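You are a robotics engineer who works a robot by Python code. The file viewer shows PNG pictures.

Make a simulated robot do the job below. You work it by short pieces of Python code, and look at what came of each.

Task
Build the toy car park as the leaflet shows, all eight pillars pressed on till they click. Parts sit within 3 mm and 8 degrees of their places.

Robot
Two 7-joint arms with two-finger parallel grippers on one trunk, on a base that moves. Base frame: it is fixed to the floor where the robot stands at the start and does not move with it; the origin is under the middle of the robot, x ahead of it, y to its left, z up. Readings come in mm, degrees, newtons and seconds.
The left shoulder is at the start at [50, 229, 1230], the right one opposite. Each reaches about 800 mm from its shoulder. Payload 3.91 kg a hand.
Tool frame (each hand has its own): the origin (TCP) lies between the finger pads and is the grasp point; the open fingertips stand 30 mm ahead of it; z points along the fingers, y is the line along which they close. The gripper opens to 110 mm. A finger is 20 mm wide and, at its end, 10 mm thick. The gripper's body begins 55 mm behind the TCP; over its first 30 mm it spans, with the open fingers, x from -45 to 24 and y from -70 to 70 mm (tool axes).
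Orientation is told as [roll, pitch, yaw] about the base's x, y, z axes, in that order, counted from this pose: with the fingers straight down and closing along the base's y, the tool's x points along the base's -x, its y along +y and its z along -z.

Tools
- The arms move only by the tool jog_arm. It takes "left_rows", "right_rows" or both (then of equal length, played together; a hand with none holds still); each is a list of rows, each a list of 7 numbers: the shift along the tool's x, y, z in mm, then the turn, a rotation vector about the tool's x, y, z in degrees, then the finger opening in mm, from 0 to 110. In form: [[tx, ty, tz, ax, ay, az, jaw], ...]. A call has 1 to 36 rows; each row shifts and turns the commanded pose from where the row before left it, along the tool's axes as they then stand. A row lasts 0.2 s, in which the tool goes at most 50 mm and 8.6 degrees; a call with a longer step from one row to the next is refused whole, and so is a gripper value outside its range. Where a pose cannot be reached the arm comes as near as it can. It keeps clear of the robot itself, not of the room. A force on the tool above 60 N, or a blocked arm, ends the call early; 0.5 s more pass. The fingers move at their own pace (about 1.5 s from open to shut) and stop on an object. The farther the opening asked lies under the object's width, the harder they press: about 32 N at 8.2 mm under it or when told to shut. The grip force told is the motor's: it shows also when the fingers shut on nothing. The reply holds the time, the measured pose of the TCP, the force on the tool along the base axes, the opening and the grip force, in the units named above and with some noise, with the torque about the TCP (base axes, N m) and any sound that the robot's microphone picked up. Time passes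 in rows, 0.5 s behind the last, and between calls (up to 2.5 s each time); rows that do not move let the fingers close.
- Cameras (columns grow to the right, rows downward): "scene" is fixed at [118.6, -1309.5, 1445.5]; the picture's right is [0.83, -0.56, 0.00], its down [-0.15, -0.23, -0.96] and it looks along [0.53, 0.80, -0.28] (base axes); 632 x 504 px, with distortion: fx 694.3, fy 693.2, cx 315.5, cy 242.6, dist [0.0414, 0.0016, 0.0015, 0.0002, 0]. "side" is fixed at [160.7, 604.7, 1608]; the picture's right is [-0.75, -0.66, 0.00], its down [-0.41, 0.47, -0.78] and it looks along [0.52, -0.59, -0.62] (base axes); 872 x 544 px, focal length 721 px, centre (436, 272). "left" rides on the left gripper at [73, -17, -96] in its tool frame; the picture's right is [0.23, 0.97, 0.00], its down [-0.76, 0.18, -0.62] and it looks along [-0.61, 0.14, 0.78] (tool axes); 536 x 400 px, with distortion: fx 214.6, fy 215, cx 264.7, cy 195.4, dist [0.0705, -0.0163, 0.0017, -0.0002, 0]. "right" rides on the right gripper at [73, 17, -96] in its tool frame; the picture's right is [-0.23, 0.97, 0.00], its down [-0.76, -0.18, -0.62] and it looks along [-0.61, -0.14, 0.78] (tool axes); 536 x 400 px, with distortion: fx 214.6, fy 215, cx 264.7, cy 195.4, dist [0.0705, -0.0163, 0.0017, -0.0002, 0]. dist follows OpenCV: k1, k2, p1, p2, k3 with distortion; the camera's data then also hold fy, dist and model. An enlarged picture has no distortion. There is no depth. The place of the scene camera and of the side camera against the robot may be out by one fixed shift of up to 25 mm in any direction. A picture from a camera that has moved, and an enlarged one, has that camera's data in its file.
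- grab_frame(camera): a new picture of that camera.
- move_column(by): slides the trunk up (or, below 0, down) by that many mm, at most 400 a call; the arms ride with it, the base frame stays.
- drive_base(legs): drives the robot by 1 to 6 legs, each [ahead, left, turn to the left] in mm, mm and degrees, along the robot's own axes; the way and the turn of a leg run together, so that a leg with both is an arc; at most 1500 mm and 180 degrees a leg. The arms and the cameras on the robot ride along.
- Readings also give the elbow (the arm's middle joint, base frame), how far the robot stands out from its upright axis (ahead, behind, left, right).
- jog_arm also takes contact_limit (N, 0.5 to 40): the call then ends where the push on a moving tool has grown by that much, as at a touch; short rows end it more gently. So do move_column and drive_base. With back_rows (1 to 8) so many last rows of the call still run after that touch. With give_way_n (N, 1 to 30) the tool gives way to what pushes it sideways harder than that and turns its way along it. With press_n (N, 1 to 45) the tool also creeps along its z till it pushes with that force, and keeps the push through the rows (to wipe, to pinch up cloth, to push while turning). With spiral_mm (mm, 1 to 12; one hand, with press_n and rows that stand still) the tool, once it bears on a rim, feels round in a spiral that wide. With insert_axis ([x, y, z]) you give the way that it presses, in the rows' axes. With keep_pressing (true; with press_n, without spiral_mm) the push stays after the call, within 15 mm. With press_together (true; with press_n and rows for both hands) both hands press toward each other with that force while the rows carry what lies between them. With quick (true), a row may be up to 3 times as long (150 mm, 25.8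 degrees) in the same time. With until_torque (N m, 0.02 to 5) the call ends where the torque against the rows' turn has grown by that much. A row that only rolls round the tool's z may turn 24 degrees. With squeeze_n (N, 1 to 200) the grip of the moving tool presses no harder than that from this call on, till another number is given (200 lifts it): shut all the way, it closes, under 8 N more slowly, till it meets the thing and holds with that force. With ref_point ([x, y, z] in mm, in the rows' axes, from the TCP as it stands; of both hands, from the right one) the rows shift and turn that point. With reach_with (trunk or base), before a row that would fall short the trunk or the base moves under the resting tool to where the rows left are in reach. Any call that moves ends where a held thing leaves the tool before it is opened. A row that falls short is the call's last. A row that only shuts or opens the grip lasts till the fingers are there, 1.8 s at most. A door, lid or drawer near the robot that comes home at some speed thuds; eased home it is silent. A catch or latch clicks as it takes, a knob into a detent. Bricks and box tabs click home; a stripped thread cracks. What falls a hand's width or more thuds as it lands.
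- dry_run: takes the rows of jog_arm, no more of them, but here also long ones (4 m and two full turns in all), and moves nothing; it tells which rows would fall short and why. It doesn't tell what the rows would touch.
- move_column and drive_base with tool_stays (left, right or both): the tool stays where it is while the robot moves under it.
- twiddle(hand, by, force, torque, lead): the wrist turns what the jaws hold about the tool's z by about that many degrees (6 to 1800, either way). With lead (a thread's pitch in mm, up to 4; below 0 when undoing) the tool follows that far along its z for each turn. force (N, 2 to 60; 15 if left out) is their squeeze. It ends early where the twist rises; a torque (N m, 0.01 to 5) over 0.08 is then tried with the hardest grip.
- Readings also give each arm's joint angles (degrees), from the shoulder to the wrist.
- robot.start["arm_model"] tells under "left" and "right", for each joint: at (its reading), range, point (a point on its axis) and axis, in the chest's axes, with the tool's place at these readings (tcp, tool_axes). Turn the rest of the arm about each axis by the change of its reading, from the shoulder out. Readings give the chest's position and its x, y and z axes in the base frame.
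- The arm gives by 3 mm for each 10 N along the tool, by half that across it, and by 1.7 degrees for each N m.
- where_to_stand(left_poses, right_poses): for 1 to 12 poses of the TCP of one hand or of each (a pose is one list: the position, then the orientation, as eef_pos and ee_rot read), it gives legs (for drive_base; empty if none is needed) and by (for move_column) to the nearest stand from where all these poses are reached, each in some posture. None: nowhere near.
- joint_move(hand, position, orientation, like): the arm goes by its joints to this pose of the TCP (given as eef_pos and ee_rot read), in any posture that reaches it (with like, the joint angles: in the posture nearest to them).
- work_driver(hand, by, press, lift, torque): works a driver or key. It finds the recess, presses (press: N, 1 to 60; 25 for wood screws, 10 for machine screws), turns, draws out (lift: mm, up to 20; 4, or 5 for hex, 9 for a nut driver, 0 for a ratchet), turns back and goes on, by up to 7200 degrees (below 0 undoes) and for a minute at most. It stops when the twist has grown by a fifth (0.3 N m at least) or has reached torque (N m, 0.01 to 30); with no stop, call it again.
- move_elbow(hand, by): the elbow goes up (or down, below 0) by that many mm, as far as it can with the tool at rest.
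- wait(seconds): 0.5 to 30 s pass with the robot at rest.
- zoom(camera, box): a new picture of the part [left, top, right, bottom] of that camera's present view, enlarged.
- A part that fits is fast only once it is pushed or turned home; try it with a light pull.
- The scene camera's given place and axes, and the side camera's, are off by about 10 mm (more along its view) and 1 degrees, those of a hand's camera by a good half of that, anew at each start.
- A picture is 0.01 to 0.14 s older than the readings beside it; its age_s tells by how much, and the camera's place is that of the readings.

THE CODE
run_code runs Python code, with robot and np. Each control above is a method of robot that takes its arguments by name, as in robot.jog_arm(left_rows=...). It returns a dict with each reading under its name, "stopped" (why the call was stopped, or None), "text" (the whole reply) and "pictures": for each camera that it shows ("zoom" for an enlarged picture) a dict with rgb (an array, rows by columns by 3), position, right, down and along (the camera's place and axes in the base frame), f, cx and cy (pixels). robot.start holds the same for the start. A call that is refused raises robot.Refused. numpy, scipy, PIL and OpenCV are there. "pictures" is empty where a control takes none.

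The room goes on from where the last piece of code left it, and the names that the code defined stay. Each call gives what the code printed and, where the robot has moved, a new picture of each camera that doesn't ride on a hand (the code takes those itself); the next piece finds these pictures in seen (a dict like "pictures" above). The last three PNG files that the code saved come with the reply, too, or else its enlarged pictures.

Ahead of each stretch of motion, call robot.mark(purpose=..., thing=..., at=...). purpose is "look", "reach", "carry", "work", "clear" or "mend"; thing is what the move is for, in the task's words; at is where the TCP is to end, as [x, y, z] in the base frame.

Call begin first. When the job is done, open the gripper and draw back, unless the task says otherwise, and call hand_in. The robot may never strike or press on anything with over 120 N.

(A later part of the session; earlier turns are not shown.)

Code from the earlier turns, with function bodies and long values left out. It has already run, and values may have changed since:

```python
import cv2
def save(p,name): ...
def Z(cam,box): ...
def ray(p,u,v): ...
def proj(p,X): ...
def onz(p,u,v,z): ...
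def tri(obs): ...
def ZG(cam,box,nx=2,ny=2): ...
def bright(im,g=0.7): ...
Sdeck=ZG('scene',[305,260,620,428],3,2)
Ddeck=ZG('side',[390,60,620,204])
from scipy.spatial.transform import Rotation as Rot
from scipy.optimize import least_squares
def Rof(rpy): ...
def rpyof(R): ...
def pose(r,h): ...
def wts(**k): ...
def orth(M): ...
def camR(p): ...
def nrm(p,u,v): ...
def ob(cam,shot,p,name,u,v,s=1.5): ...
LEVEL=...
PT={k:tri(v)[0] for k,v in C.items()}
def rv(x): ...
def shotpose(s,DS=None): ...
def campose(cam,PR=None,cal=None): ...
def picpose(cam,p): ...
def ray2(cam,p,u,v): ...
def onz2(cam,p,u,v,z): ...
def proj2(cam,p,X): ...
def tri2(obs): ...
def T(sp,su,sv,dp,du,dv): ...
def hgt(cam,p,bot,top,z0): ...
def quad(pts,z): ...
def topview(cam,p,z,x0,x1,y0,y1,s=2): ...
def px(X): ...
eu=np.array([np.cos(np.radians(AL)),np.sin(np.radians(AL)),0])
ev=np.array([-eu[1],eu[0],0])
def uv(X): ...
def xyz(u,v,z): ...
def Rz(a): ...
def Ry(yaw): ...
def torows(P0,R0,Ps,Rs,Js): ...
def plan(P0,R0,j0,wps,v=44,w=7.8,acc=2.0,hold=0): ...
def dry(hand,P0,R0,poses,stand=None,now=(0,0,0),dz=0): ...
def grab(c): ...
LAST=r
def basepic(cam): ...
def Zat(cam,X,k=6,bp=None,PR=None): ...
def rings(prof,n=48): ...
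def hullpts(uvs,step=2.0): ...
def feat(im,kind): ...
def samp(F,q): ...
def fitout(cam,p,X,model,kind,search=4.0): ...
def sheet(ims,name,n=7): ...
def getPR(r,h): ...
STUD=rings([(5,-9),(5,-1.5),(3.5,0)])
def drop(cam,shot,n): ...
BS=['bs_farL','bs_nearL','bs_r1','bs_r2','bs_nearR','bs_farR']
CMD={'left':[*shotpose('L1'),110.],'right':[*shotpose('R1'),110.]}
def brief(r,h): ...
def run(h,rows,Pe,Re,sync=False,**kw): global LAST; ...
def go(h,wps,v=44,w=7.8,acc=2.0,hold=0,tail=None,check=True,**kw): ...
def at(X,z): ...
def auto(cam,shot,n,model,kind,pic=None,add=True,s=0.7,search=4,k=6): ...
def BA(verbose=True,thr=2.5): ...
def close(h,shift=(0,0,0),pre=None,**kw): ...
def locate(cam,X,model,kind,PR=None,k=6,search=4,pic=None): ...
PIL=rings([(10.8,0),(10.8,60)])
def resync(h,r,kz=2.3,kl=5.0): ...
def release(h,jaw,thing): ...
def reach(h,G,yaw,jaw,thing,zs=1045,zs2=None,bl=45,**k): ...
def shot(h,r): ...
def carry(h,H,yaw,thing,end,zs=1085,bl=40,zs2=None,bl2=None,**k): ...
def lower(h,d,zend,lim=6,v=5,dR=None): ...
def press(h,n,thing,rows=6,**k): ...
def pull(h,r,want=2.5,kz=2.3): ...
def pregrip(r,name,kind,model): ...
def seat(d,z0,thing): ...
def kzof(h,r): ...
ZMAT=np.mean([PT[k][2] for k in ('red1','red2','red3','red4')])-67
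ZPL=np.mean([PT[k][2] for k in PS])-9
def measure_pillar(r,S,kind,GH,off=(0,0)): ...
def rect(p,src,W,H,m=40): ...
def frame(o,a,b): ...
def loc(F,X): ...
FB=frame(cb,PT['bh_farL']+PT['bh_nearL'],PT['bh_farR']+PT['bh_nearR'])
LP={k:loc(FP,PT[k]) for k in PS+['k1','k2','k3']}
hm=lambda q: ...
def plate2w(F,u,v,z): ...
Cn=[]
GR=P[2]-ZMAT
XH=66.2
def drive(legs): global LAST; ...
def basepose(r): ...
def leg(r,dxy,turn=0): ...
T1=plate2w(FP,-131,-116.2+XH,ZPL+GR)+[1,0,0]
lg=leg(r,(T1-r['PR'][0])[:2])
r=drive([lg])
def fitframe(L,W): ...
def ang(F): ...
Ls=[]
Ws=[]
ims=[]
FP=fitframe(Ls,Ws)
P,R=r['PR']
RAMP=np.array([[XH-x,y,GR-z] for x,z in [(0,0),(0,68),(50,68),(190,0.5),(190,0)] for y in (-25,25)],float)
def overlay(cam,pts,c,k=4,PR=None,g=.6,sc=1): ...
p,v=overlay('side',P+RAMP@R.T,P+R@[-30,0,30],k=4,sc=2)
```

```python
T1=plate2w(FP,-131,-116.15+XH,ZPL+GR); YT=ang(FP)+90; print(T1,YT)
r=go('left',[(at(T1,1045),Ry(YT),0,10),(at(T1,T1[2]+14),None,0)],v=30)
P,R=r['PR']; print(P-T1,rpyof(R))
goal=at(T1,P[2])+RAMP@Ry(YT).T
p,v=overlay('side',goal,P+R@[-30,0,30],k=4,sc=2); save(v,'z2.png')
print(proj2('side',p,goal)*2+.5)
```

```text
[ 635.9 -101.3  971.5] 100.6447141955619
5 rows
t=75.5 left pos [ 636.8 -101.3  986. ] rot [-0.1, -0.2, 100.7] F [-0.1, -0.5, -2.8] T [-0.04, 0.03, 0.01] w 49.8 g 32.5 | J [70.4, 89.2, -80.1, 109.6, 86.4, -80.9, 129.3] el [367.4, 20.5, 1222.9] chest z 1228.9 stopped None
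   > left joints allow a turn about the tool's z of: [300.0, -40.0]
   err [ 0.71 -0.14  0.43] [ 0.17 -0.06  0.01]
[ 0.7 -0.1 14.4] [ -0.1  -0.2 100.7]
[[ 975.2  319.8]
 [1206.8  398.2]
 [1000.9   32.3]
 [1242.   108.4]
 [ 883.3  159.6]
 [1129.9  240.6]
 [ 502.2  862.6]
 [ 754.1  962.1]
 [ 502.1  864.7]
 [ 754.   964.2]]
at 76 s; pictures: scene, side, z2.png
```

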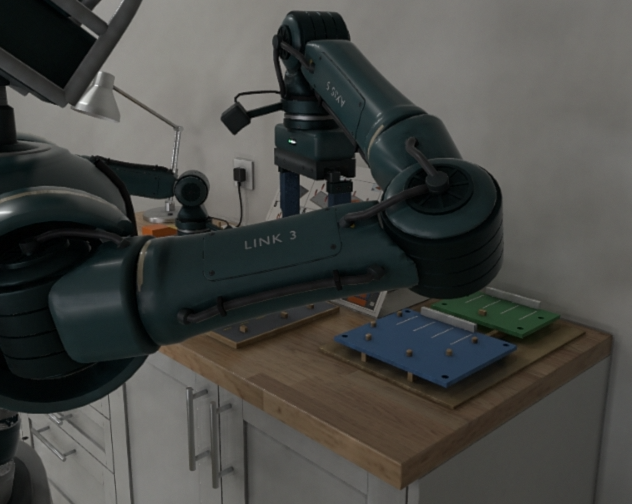

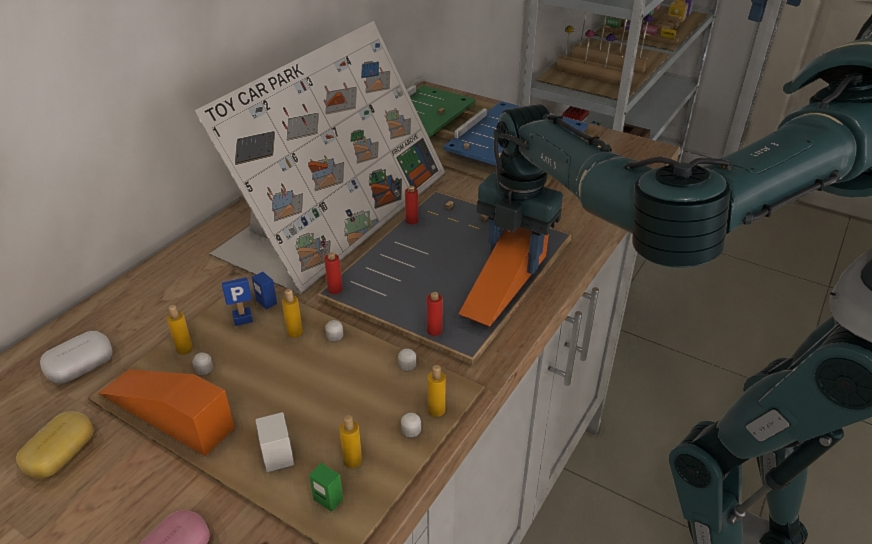

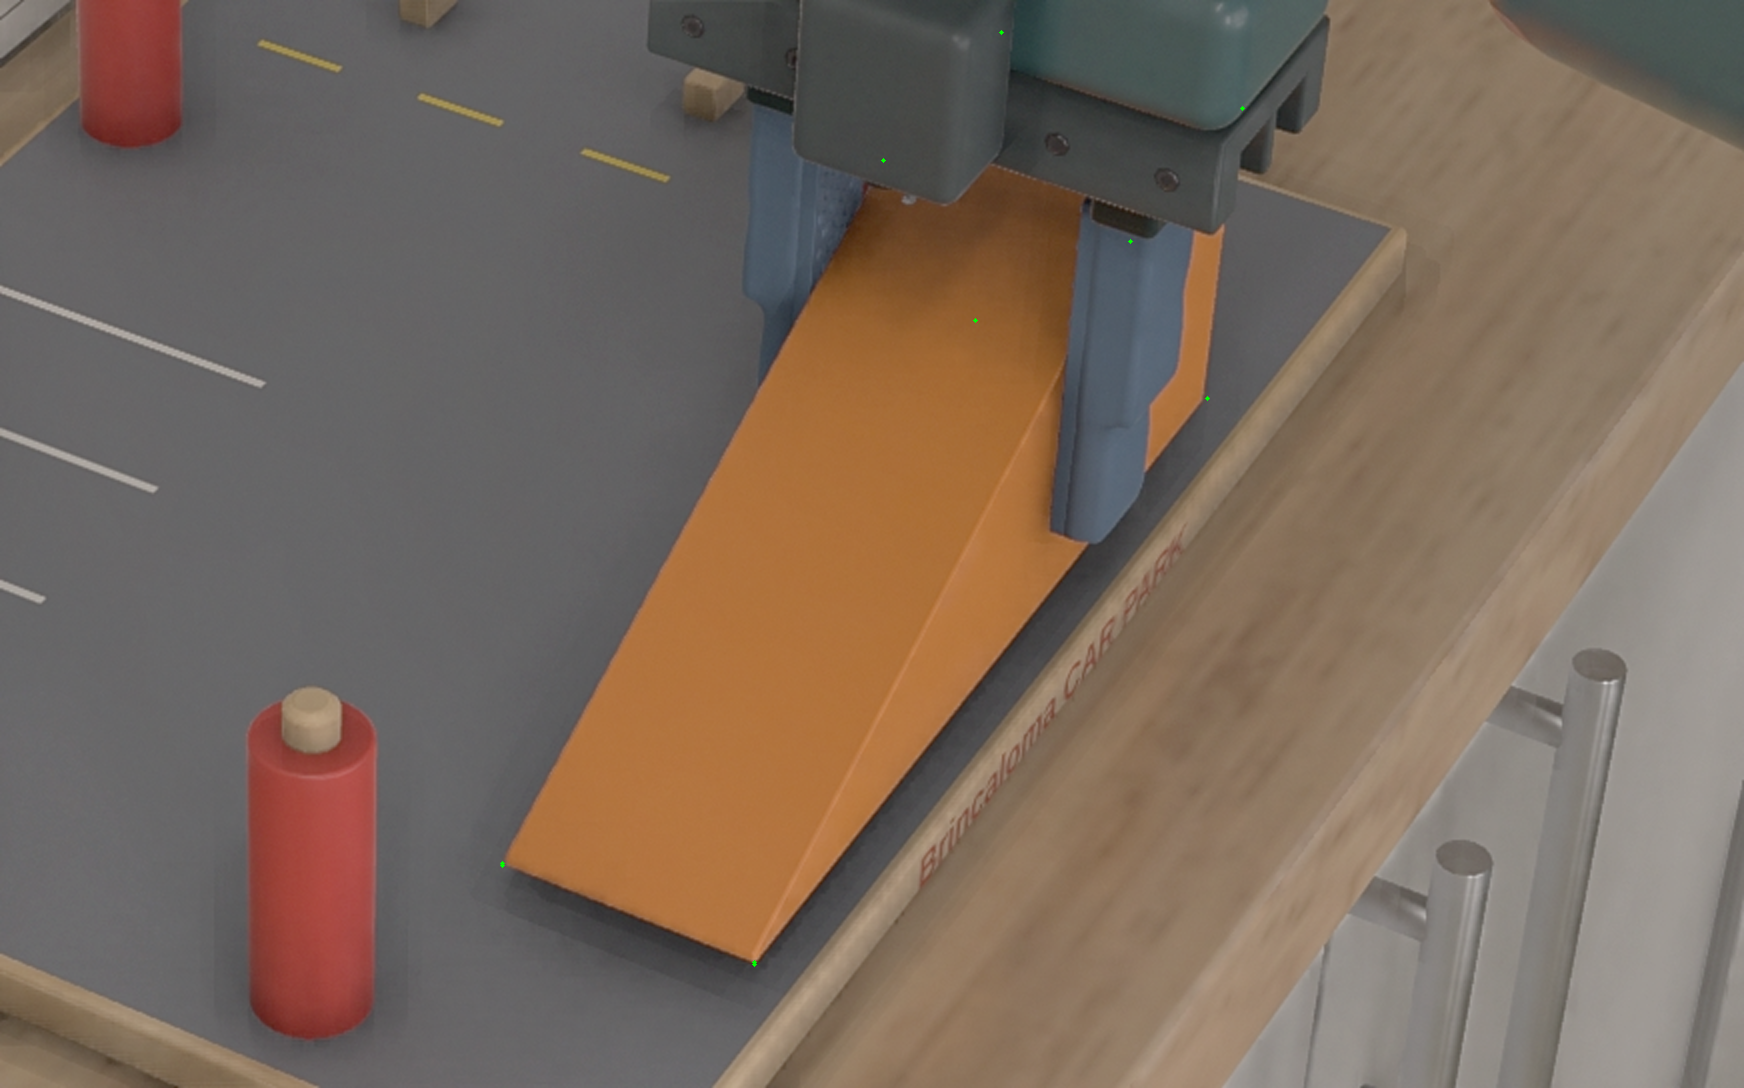

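```python
r=lower('left',np.array([-0.3,0,0]),T1[2]-2.0,lim=7,v=3)
print('gap',r['PR'][0][2]-T1[2])
goal=T1+RAMP@Ry(YT).T
p,v=overlay('side',goal,T1+R@[-30,0,30],k=4,sc=2); save(v,'z2.png')
```

```text
8 rows
t=77.3 left pos [ 637.2 -101.3  973.1] rot [-0.2, 0.0, 100.6] F [-0.3, 2.1, 3.1] T [-0.16, 0.04, -0.03] w 49.8 g 31.9 | J [68.9, 88.9, -81.0, 108.9, 85.6, -78.7, 129.1] el [367.2, 20.1, 1222.4] chest z 1229.0 stopped None
   > left joints allow a turn about the tool's z of: [300.0, -40.0]
   err [0.95 0.06 2.7 ] [ 0.06 -0.13 -0.02]
gap 0.7015858551442307
at 77 s; pictures: scene, side, z2.png
```

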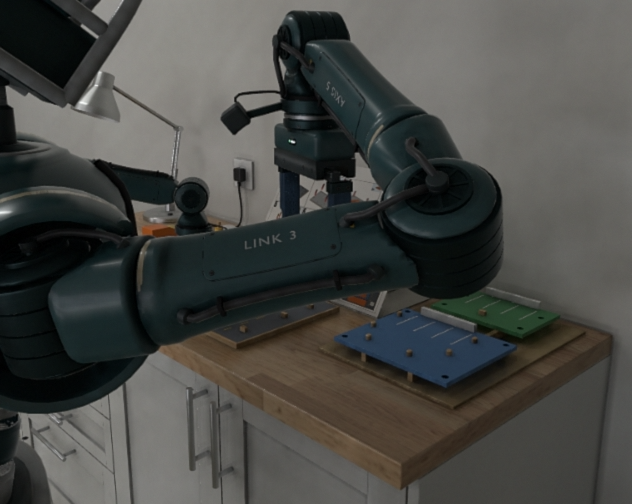

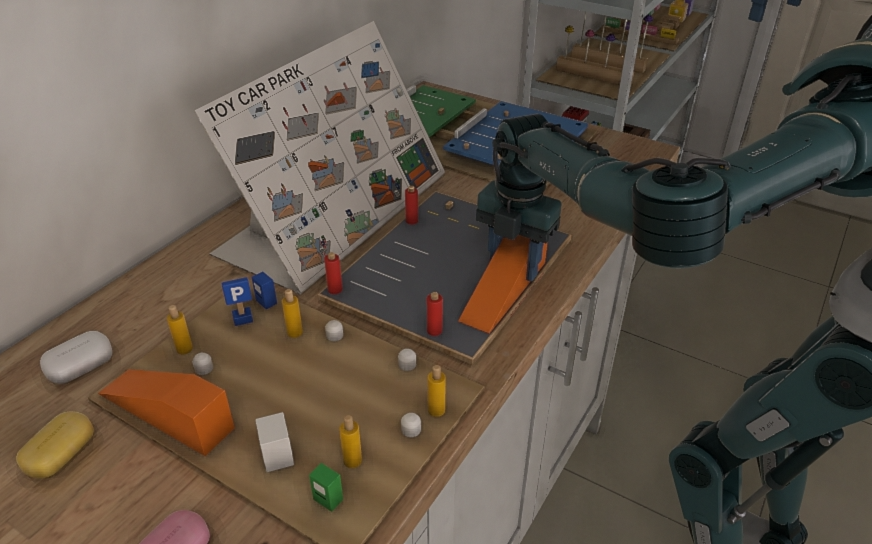

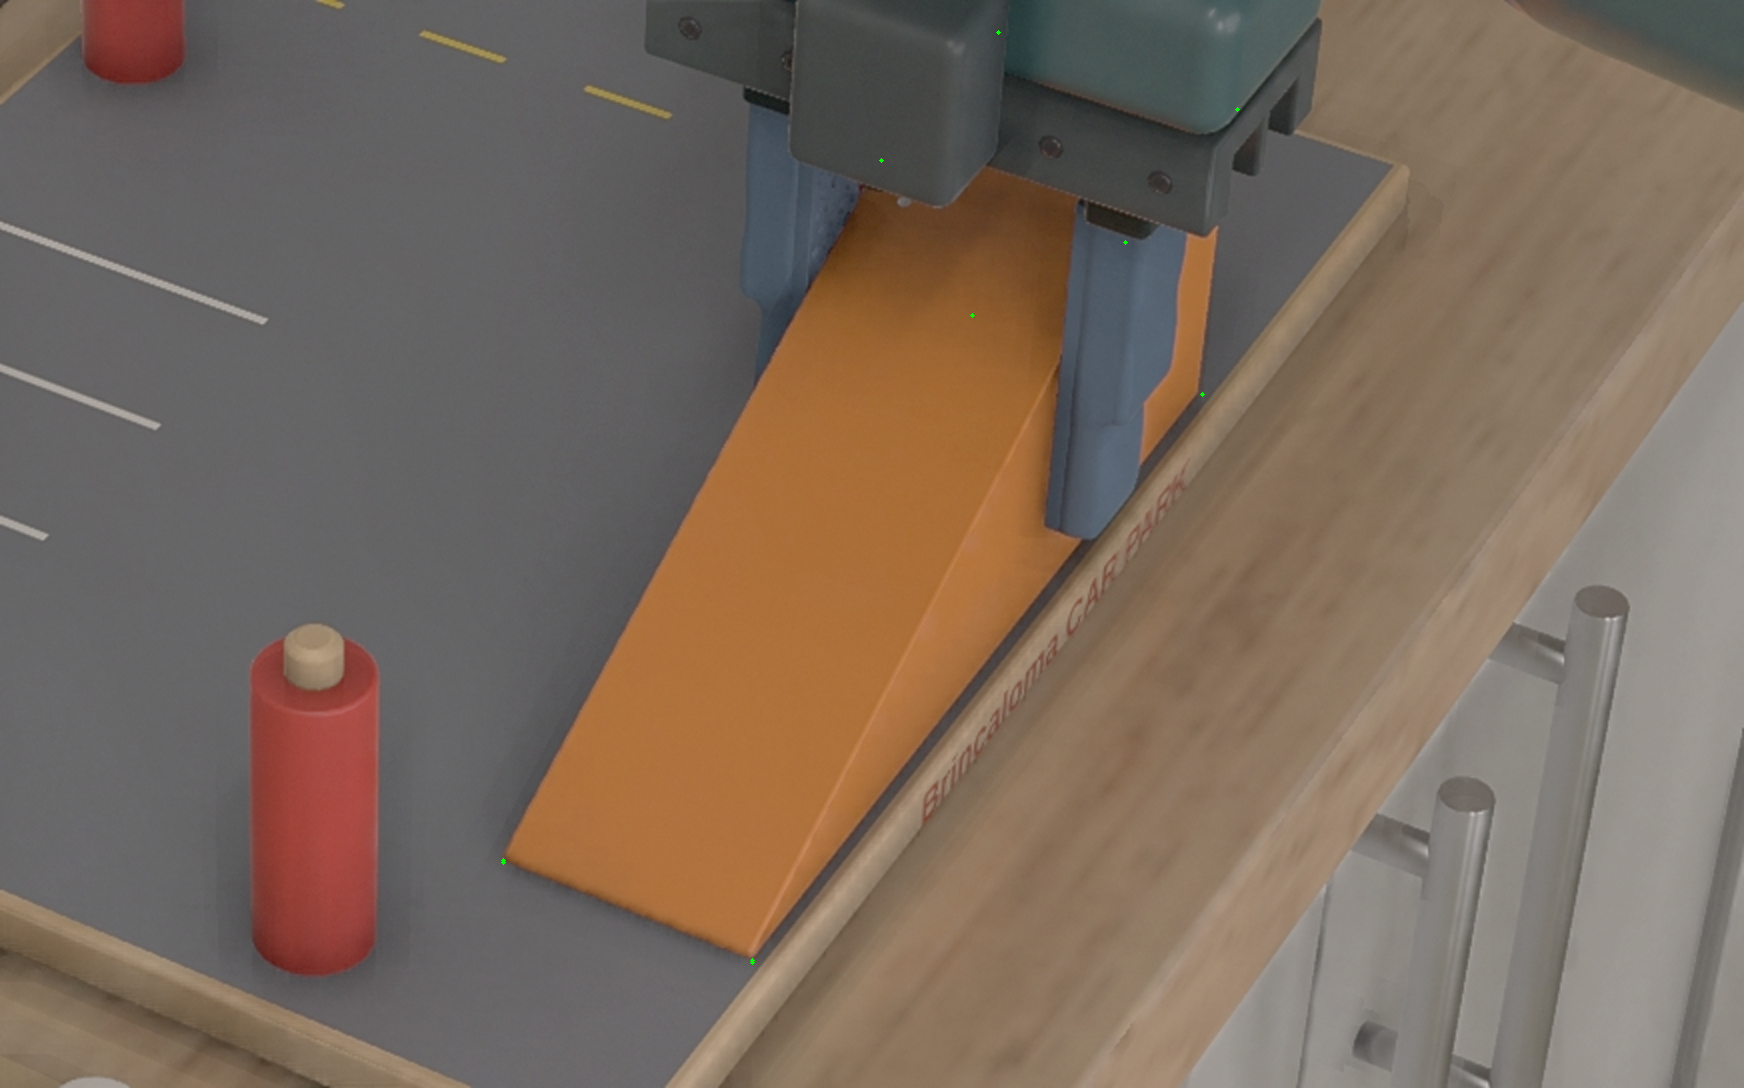

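```python
resync('left',r,3)
r=release('left',66,'ramp'); CMD['left'][0]=r['PR'][0]
P,R,j=CMD['left']; robot.mark(purpose='clear',thing='ramp',at=at(P,1070).tolist())
r=go('left',[(at(P,1025),R,66,0),(at(P,1070),R,40)])
# rail in deck frame
rl=[T(Sdeck,1018,389,Ddeck,733,372)[0],T(Sdeck,697,284,Ddeck,510,544)[0],onz2('side',Ddeck,491,540,955),onz2('scene',Sdeck,1030,383,955),onz2('scene',Sdeck,709,279,955)]
for X in rl: print(loc(FB,X),X[2])
GB=plate2w(FB,95,0,939.1+31.5); TB=plate2w(FP,95,0,ZPL+68+31.5); print(GB,TB)
wts(left_poses=[[*GB,0,0,100],[*TB,0,0,100]])
b,hd=basepose(r); stB=(*xyz(226,-590,0)[:2],-25)
print(stB,dry('left',*CMD['left'][:2],[(at(GB,1040),99.8),(GB,99.8),(at(GB,1060),99.8),(at(TB,1060),100.6),(TB,100.6)],stB,(*b,hd)))
```

```text
t=78.3 left pos [ 637.2 -101.6  973.2] rot [-0.2, 0.0, 100.6] F [1.4, 0.9, -0.8] T [-0.01, -0.01, 0.01] w 66.0 g 0.1 | J [68.9, 88.9, -80.9, 109.0, 85.6, -78.7, 129.2] el [367.2, 20.1, 1222.4] chest z 1228.9 stopped None
   > left_mean force: [0.19, -0.04, -0.71]
   > right_mean force: [0.04, -0.08, 0.06]
   > left joints allow a turn about the tool's z of: [300.0, -40.0]
   err [-0.01  0.11  1.12] [ 0.05 -0.13 -0.02]
5 rows
t=80.3 left pos [ 635.9 -101.5 1068. ] rot [-0.2, 0.0, 100.7] F [-0.6, -0.2, -0.5] T [-0.01, -0.01, -0.02] w 40.0 g 0.0 | J [76.1, 90.1, -70.7, 110.2, 91.7, -94.8, 128.9] el [362.7, 23.0, 1231.3] chest z 1228.9 stopped None
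   > left joints allow a turn about the tool's z of: [300.0, -40.0]
   err [-0.49  0.47 -2.65] [ 0.03 -0.22  0.02]
[ 90.8 -40.6] 954.3173538029782
[91.3 78.9] 953.9739633081657
[95.6 81.3] 955.0
[ 96.6 -41.1] 955.0
[95.5 77.4] 955.0
[ 991.8 -447.   970.6] [ 848.8  -10.5 1022.8]
legs: [[75.0, 150.0, 0.0], [0.0, 0.0, -60.0]]
by: 0.0
(np.float64(326.6250734834774), np.float64(-540.825352005537), -25) every row is in reach
at 80 s; pictures: scene, side
```

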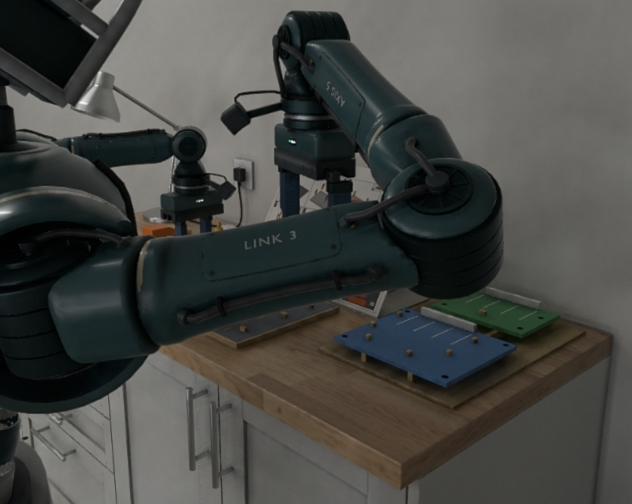

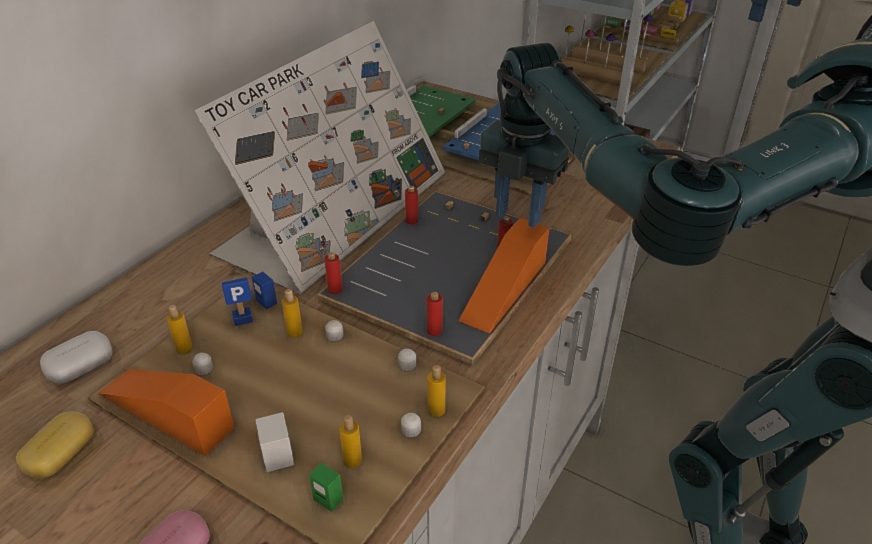

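```python
ZBD=939.1
GB=plate2w(FB,93.5,0,ZBD+31.5)
robot.mark(purpose='reach',thing='blue deck',at=GB.tolist())
r=drive([leg(r,np.array(stB[:2])-b,stB[2]-hd)])
YB=ang(FB)+90
P,R,j=CMD['left']
r=go('left',[(at(GB,1058),Ry(YB),26,50),(at(GB,GB[2]+24),None,None)])
s=shot('left',r); P,R=r['PR']; ims=[]
for n in ['bs_farL','bs_nearL','bs_r1','bs_r2','bs_nearR','bs_farR']:
    print(n,proj2('left',grab('left'),PT[n]))
save(bright(Z('left',[0,0,536,400])['rgb']),'z1.png')
```

```text
t=82.0 left pos [ 844.1 -277.9 1067.1] rot [-0.2, -0.1, 83.9] F [-0.2, -0.7, 0.7] T [0.03, 0.06, 0.02] w 40.0 g 0.0 | J [76.1, 90.1, -70.7, 110.2, 91.7, -94.8, 128.9] el [620.1, -78.5, 1232.0] chest z 1228.5 stopped None
robot [325.6, -542.0, -25.0] [328.1, -539.6, 1228.5]
9 rows
t=84.7 left pos [ 990.1 -448.   993.5] rot [0.1, 0.2, 99.8] F [0.3, 0.0, 0.7] T [0.0, 0.01, 0.01] w 26.0 g 0.0 | J [75.5, 46.6, -72.7, 67.1, 78.5, -92.0, 143.5] el [761.8, -255.8, 1180.6] chest z 1228.8 stopped None
   > left joints allow a turn about the tool's z of: [310.0, -30.0]
   err [-0.59 -0.8  -0.39] [-0.16  0.07 -0.03]
bs_farL [[273.5 246.7]]
bs_nearL [[341.5 256.6]]
bs_r1 [[404.1 244.1]]
bs_r2 [[483.1 166.5]]
bs_nearR [[471.6  86.6]]
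bs_farR [[350.4  56. ]]
at 85 s; pictures: scene, side, z1.png
```

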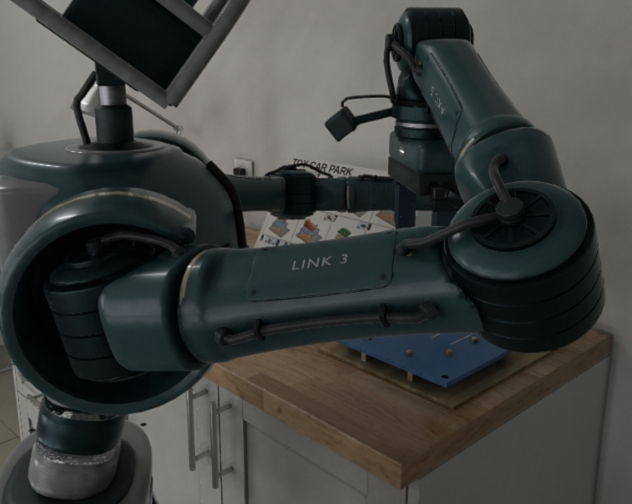

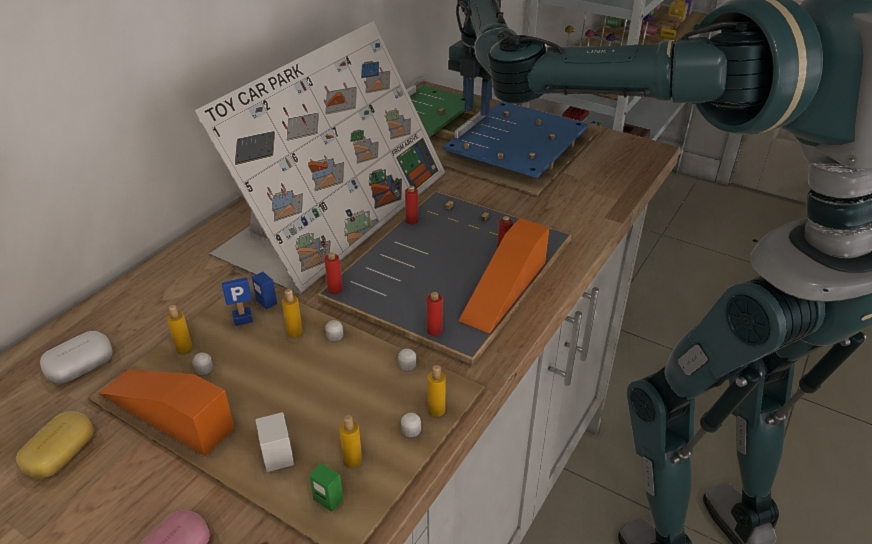

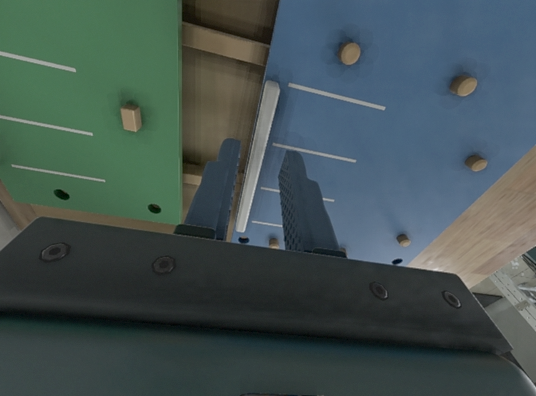

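```python
ims=[auto('left',s,n,STUD,'wood') for n in ['bs_r1','bs_r2','bs_nearR','bs_farR','bs_farL']]
HOLE=rings([(6.3,0),(6.3,0.01)])
PT['gh_nearL']=onz2('scene',Sdeck,836,264,939.1); PT['gh_farL']=onz2('scene',Sdeck,966,212,939.1)
ob('scene',None,Sdeck,'gh_nearL',836,264); ob('scene',None,Sdeck,'gh_farL',966,212); LEVEL[2]+=['gh_nearL','gh_farL']
for n in ['gh_nearL','gh_farL','bh_farL']: ims.append(auto('left',s,n,HOLE,'dark'))
for n in ['gh_nearL','gh_farL','gh_nearR','gh_farR','bh_nearL','bh_nearR','bh_farL','bh_farR']: ims.append(auto('scene',None,n,HOLE,'dark',Sdeck))
for n in ['gh_nearR','gh_farR','bh_nearL','bh_nearR','bh_farL','bh_farR']: ims.append(auto('side',None,n,HOLE,'dark',Ddeck))
sheet(ims,'z1.png',8)
sd=BA()
LBd={'bs_farL':(57,102),'bs_nearL':(-17,102),'bs_r1':(-67,69),'bs_r2':(-67,-21),'bs_nearR':(-17,-64),'bs_farR':(57,-64),'bh_farL':(87,107),'bh_nearL':(-87,107),'bh_nearR':(-87,-107),'bh_farR':(87,-107)}
FB=fitframe(list(LBd.values()),[PT[k] for k in LBd]); ZBD=np.mean([PT[k][2] for k in BS])-9; print(ZBD,PT['bh_farL'],PT['p_r1'])
P,R=shotpose(s)
railc=np.array([plate2w(FB,u,v,ZBD+z) for u in (90.5,96.5) for v in (-41,79) for z in (0,16)])
Lr,v=overlay('left',railc,plate2w(FB,93.5,-20,ZBD+10),k=4,PR=(P,R),sc=2); save(v,'z2.png'); print(proj2('left',Lr,railc)*2+.5)
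```

```text
left L10 bs_r1 [0.  0.2] -0.11 0.19
left L10 bs_r2 [-0.1  0.1] -0.05 0.15
left L10 bs_nearR [-0.2 -0. ] -0.03 0.37
left L10 bs_farR [-0.2 -0.1] -0.02 0.25
left L10 bs_farL [-0.2  0.1] -0.1 0.18
left L10 gh_nearL [-0.4 -0.2] -0.43 0.79
left L10 gh_farL [-1.2 -0.1] -0.55 1.14
left L10 bh_farL [-0.3  0.3] -0.42 0.57
scene None gh_nearL [0.3 0.1] -0.36 0.19
scene None gh_farL [ 0.3 -0.1] -0.31 0.12
scene None gh_nearR [0.  0.1] -0.37 0.16
scene None gh_farR [ 0.1 -0. ] -0.33 0.16
scene None bh_nearL [ 0.  -0.1] -0.4 0.19
scene None bh_nearR [0.1 0. ] -0.51 0.35
scene None bh_farL [ 0.2 -0.1] -0.36 0.19
scene None bh_farR [-0.2 -0. ] -0.43 0.28
side None gh_nearR [ 0.1 -0.1] -0.36 0.14
side None gh_farR [-0.2 -0.2] -0.36 0.17
side None bh_nearL [0.1 0.1] -0.43 0.28
side None bh_nearR [-0.1 -0.1] -0.39 0.26
side None bh_farL [-0.2 -0. ] -0.41 0.16
side None bh_farR [0. 0.] -0.41 0.2
rms 0.37
scene [  0.67  26.8  -17.24   0.4    0.17  -0.21] +- [1.24 0.92 1.3  0.04 0.05 0.03]
side [-4.52 11.41  5.15  0.15 -0.09 -0.23] +- [0.67 0.76 0.83 0.03 0.04 0.03]
left [-4.8   3.23  4.03 -0.18  0.12  0.42] +- [0.29 0.24 0.58 0.09 0.07 0.07]
right [-0.84 -2.19 -4.33 -0.24 -0.11 -0.01] +- [0.43 0.38 0.7  0.1  0.09 0.08]
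fing [ 9.69  0.92 30.  ] +- [0.12 0.19 0.4 ]
last shot L10 [-0.07  0.01 -0.08 -0.05 -0.02  0.  ]
frame [ 898.4 -463.1] angle 9.85 resid [0.  0.  0.  0.  0.  0.  0.1 0.1 0.1 0.1]
939.3645652497515 [ 965.7 -342.7  939.1] [626.5 -53.1 932.4]
[[ 633.8   90.3]
 [ 646.5  142.2]
 [ 374.2 1164.8]
 [ 365.4 1266.5]
 [ 558.5   71.5]
 [ 563.5  121.8]
 [ 324.4 1157.2]
 [ 312.3 1258.8]]
at 85 s; pictures: z1.png, z2.png
```

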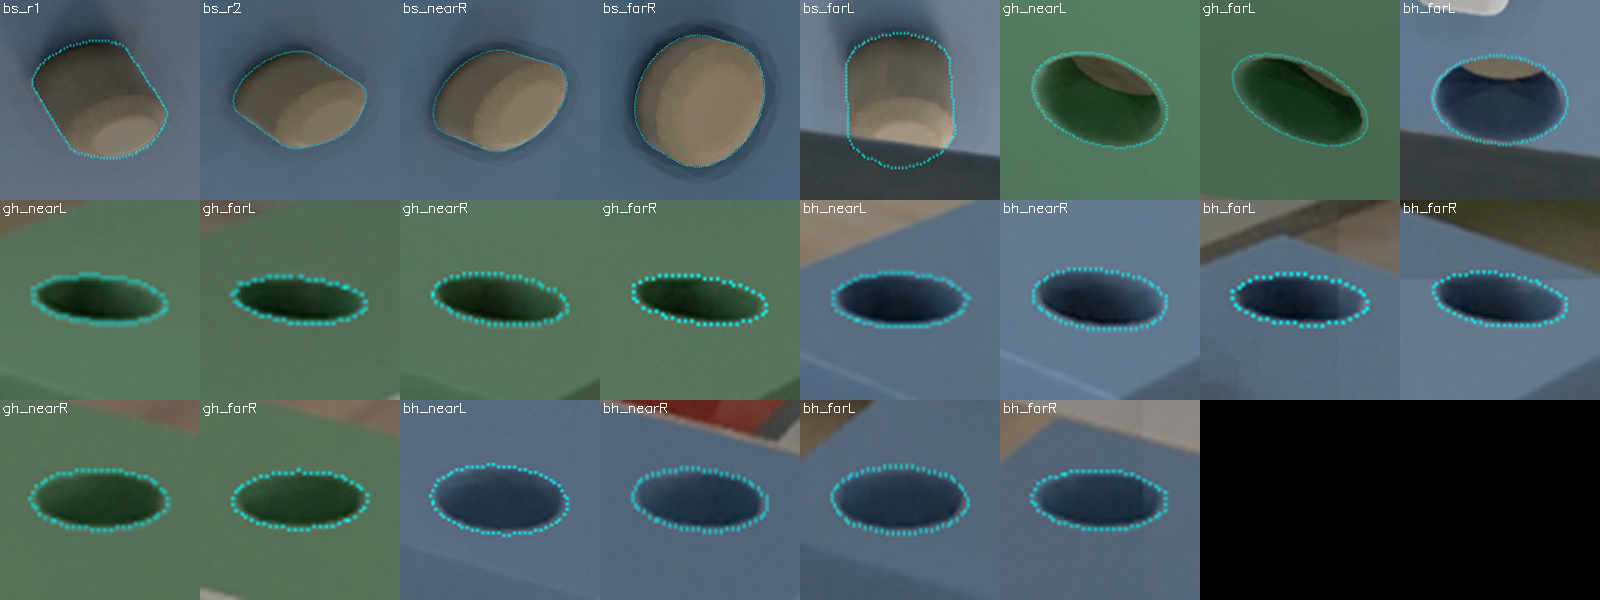

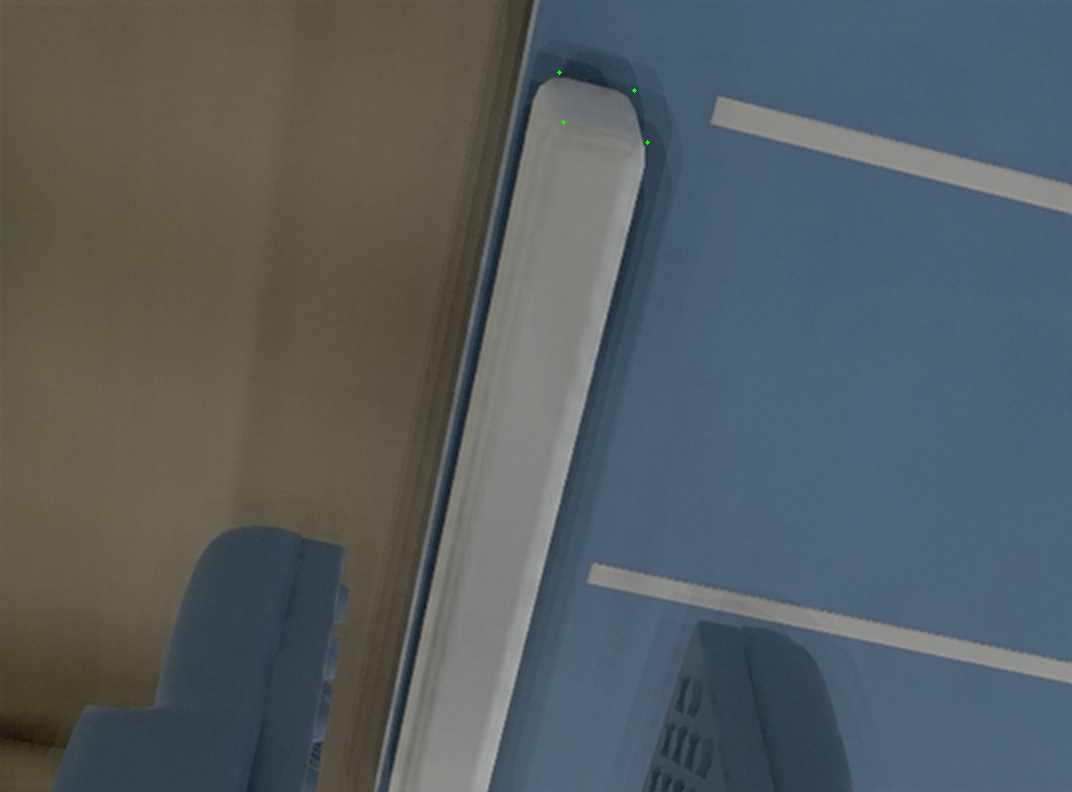

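```python
HOLE=rings([(5.9,0),(5.9,0.01)])
GB=plate2w(FB,94.5,0,ZBD+31.0); YB=ang(FB)+90
P,R=shotpose(s); off=CMD['left'][0]-P; print(off)
r=go('left',[(GB+off,Ry(YB),26)],v=8,check=False,contact_limit=5)
print(r['PR'][0]-GB)
r=close('left')
PG,RG=r['PR']; print('grip',PG-GB)
TB=plate2w(FP,94.5,0,ZPL+68+31)
robot.mark(purpose='carry',thing='blue deck',at=TB.tolist())
P,R,j=CMD['left']
r=go('left',[(at(P,P[2]+45),R,0)],v=12,acc=2,hold=2)
p=Zat('side',plate2w(FB,0,0,975),k=4); save(bright(p['rgb']),'z1.png'); save(bright(grab('left')['rgb']),'z2.png')
```

```text
[0.7 0.8 0.5]
5 rows
t=86.4 left pos [ 992.8 -446.2  973.5] rot [0.1, 0.2, 99.8] F [-0.4, 0.2, 0.2] T [-0.01, 0.01, 0.03] w 26.0 g 0.1 | J [73.3, 46.0, -72.9, 65.5, 77.6, -89.6, 142.5] el [762.4, -256.6, 1168.7] chest z 1228.8 stopped None
   > left joints allow a turn about the tool's z of: [310.0, -30.0]
   err [-0.14  0.41  1.3 ] [-0.16  0.03 -0.05]
[0.5 1.2 1.8]
t=87.1 left pos [ 992.8 -446.1  973.4] rot [0.1, 0.2, 99.8] F [0.9, 0.1, 0.9] T [0.01, -0.02, 0.0] w 7.3 g 31.6 | J [73.3, 46.0, -72.9, 65.5, 77.6, -89.6, 142.5] el [762.4, -256.6, 1168.7] chest z 1228.8 stopped None
   > left_mean force: [-0.33, -0.25, -0.14]
   > right_mean force: [0.22, -0.05, -0.02]
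   > left joints allow a turn about the tool's z of: [310.0, -30.0]
   err [-0.2   0.51  1.2 ] [-0.16  0.03 -0.04]
grip [0.5 1.3 1.7]
8 rows
t=88.8 left pos [ 993.  -446.  1017.9] rot [0.1, 0.2, 99.8] F [0.8, -0.5, -2.3] T [0.0, -0.19, 0.02] w 7.3 g 32.3 | J [78.1, 46.8, -73.0, 66.8, 79.4, -94.2, 143.1] el [760.1, -255.2, 1188.1] chest z 1229.3 stopped None
   > left_mean force: [-0.25, 0.04, -2.68]
   > right_mean force: [0.01, 0.04, -0.31]
   > left joints allow a turn about the tool's z of: [310.0, -30.0]
   err [0.7  0.83 1.29] [-0.18  0.05 -0.07]
at 89 s; pictures: scene, side, z1.png, z2.png
```

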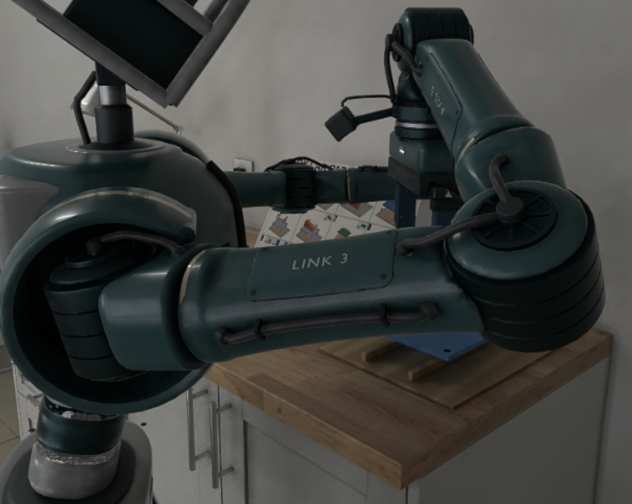

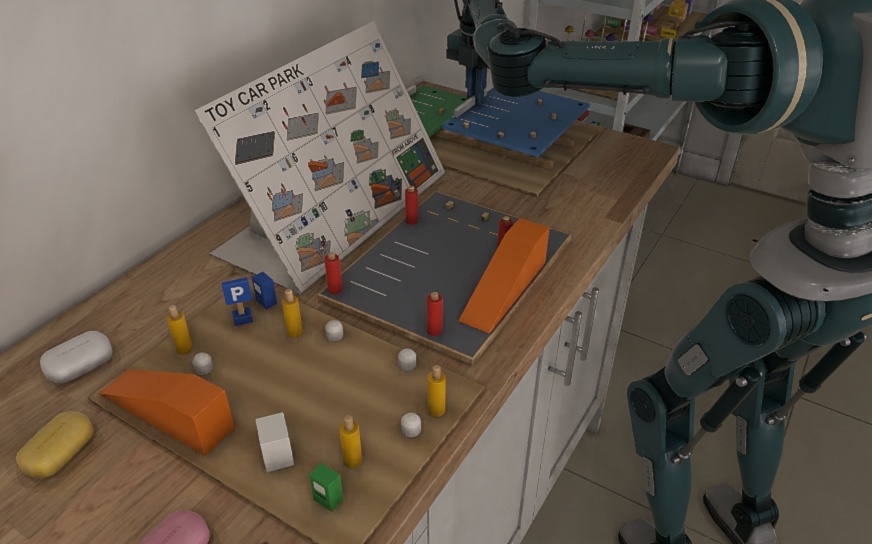

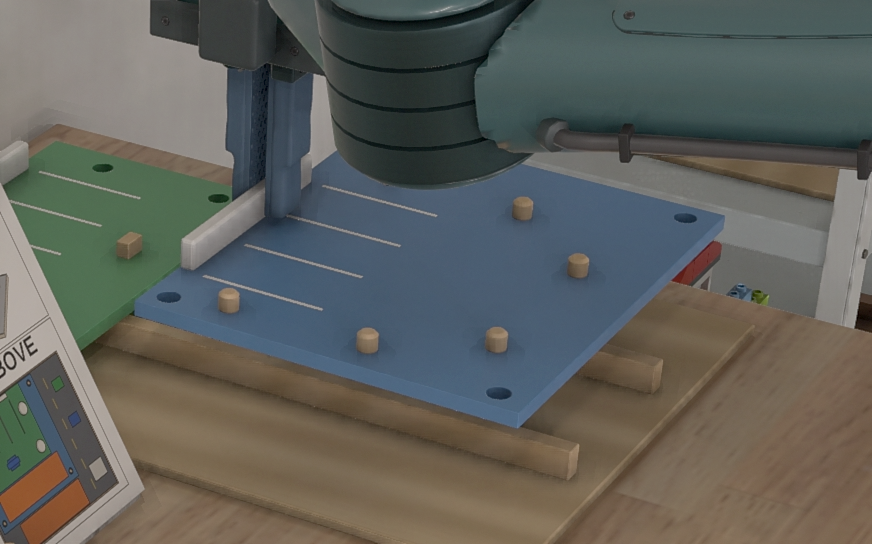

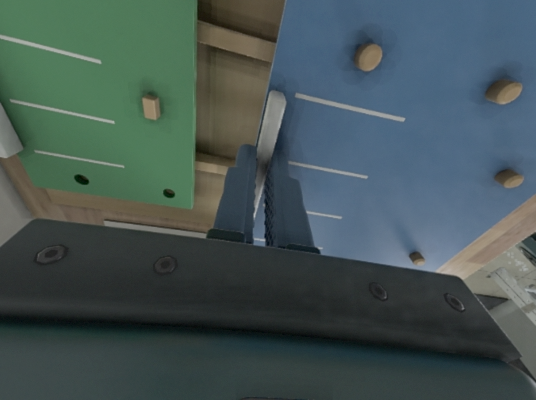

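```python
def F2T(F,z): return np.r_[F[0],z],Rz(ang(F))
BLUE={k:(np.array([*v,9. if k[1]=='s' else 0.]),STUD if k[1]=='s' else HOLE,'wood' if k[1]=='s' else 'dark') for k,v in LBd.items()}
def fitbody(body,T0,views,PR=None,search=6,name='z1.png'):
    o,Q=T0; obs=[]; ims=[]
    for cam,names in views.items():
        for n in names:
            l,model,kind=body[n]; X=o+Q@l
            p=Zat(cam,X,PR=PR if cam=='left' else None); c,gr,e,im,dm=fitout(cam,p,X,model@Q.T,kind,search)
            cv2.putText(im,n,(2,12),0,.45,(255,255,255),1); ims.append(im); obs.append((cam,p,l,c,n))
    def res(x):
        Q2=rv(x[3:6])@Q; out=[]
        for cam,p,l,c,n in obs:
            X=o+x[:3]+Q2@l
            if cam=='left': X=X+x[6:9]+np.cross(np.radians(x[9:12]),X-PR[0])
            t,M=picpose(cam,p); out.append((proj2(cam,p,X)[0]-c)*((X-t)@M[:,2])/p['f']/0.15)
        return np.r_[np.concatenate(out),x[6:9]/0.45,x[9:12]/0.1,x[:3]/10,x[3:6]/3]
    sol=least_squares(res,np.zeros(12),loss='soft_l1'); x=sol.x; sdv=np.sqrt(np.diag(np.linalg.inv(sol.jac.T@sol.jac)))
    with np.printoptions(precision=2): print('shift',x[:3],'turn',x[3:6],'sd',sdv[:6],'hand slack',x[6:9],'res',np.linalg.norm(res(x)[:2*len(obs)].reshape(-1,2),axis=1)*.15)
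    if name: sheet(ims,name,8)
    return o+x[:3],rv(x[3:6])@Q
def rel(PR,T): return PR[1].T@(T[0]-PR[0]),PR[1].T@T[1]
def app(PR,Tr): return PR[0]+PR[1]@Tr[0],PR[1]@Tr[1]
Tr=rel((PG,RG),F2T(FB,ZBD))
Td=fitbody(BLUE,app(r['PR'],Tr),{'side':['bs_farL','bs_nearL','bs_r1','bs_r2','bs_nearR','bh_nearL','bh_nearR','bh_farL'],'left':['bs_r1','bs_r2','bs_nearR','bs_farR']},r['PR'])
print(Td[0],Rot.from_matrix(Td[1]).as_euler('xyz',degrees=True)); Tr=rel(r['PR'],Td)
```

```text
shift [ 0.92  0.49 -1.22] turn [ 0.06 -0.4  -0.04] sd [0.24 0.36 0.22 0.05 0.09 0.04] hand slack [ 0.21 -0.06  0.53] res [0.07 0.07 0.04 0.08 0.08 0.25 0.14 0.16 0.06 0.01 0.04 0.04]
[ 900.2 -462.3  983.3] [-0.  -0.4  9.8]
at 89 s; pictures: z1.png
```

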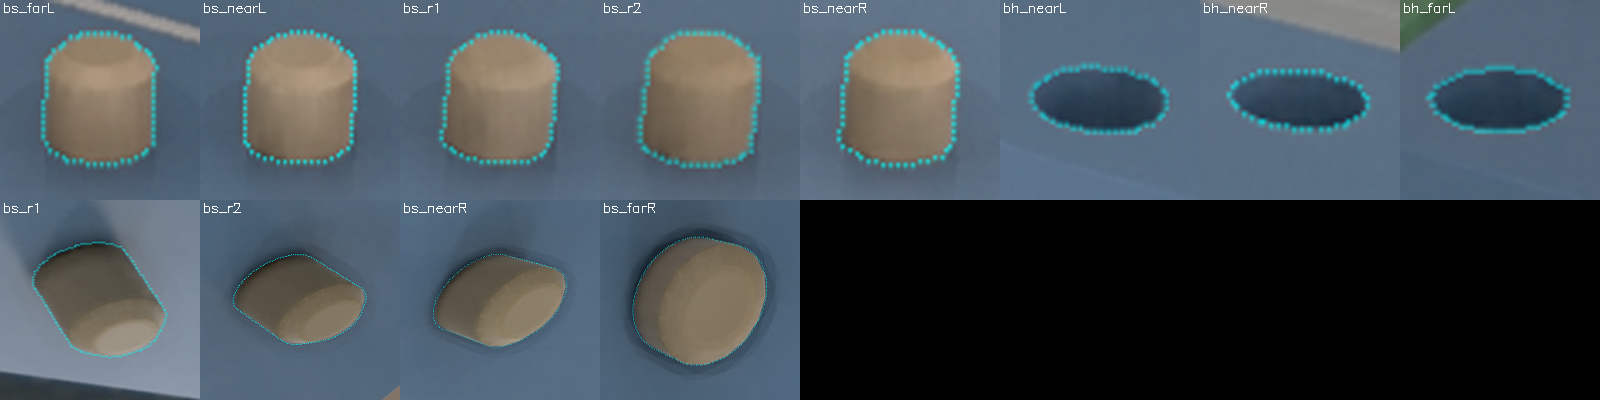

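```python
def tool_for(T,Tr):
    R=T[1]@Tr[1].T; return T[0]-R@Tr[0],R
Ls=[];Ws=[]
for n in ['p_nearL','p_farL','p_farR']:
    X,im,_,q=locate('side',plate2w(FP,*LP[n],ZPL),PIL,'red'); Ls.append(LP[n]);Ws.append(X)
FPn=fitframe(Ls,Ws); print(FP[0],ang(FP))
ZD1=ZPL+68
Ph,Rh=tool_for(F2T(FP,ZD1+7+5),Tr); P,R,j=CMD['left']
mid=at(P,Ph[2]+22)-62*eu+40*ev
r=go('left',[(mid,Rh,0,50),(at(Ph,Ph[2]+22),None,0,20),(Ph,None,0)],v=30,acc=3,hold=1)
Td=fitbody(BLUE,app(r['PR'],Tr),{'side':['bs_farL','bs_nearL','bs_r1','bs_r2','bs_nearR','bh_nearL','bh_nearR','bh_farL'],'left':['bs_r1','bs_r2','bs_nearR','bs_farR']},r['PR'])
print(Td[0],Rot.from_matrix(Td[1]).as_euler('xyz',degrees=True))
p=Zat('side',plate2w(FP,0,0,975),k=3); save(bright(p['rgb']),'z2.png')
```

```text
frame [755.4 -28. ] angle 10.62 resid [0.2 0.1 0.2]
[755.4 -28. ] 10.64471419556191
21 rows
t=93.1 left pos [ 848.1   -7.7 1037.9] rot [0.4, 0.3, 100.7] F [0.5, 0.5, -2.8] T [0.05, -0.2, -0.01] w 7.3 g 31.8 | J [69.2, 104.0, -76.6, 73.6, 97.0, -85.2, 95.4] el [554.7, -56.7, 1250.6] chest z 1227.2 stopped None
   > left joints allow a turn about the tool's z of: [260.0, -70.0]
   err [-0.21  1.24  0.3 ] [-0.1  -0.1   0.02]
shift [-0.25 -0.27  0.48] turn [-0.   -0.07  0.04] sd [0.25 0.28 0.27 0.06 0.1  0.04] hand slack [ 0.47  0.14 -0.01] res [0.07 0.06 0.04 0.09 0.16 0.27 0.12 0.14 0.05 0.04 0.03 0.04]
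[ 755.   -27.2 1004. ] [-0.1 -0.2 10.7]
at 93 s; pictures: scene, side, z1.png, z2.png
```

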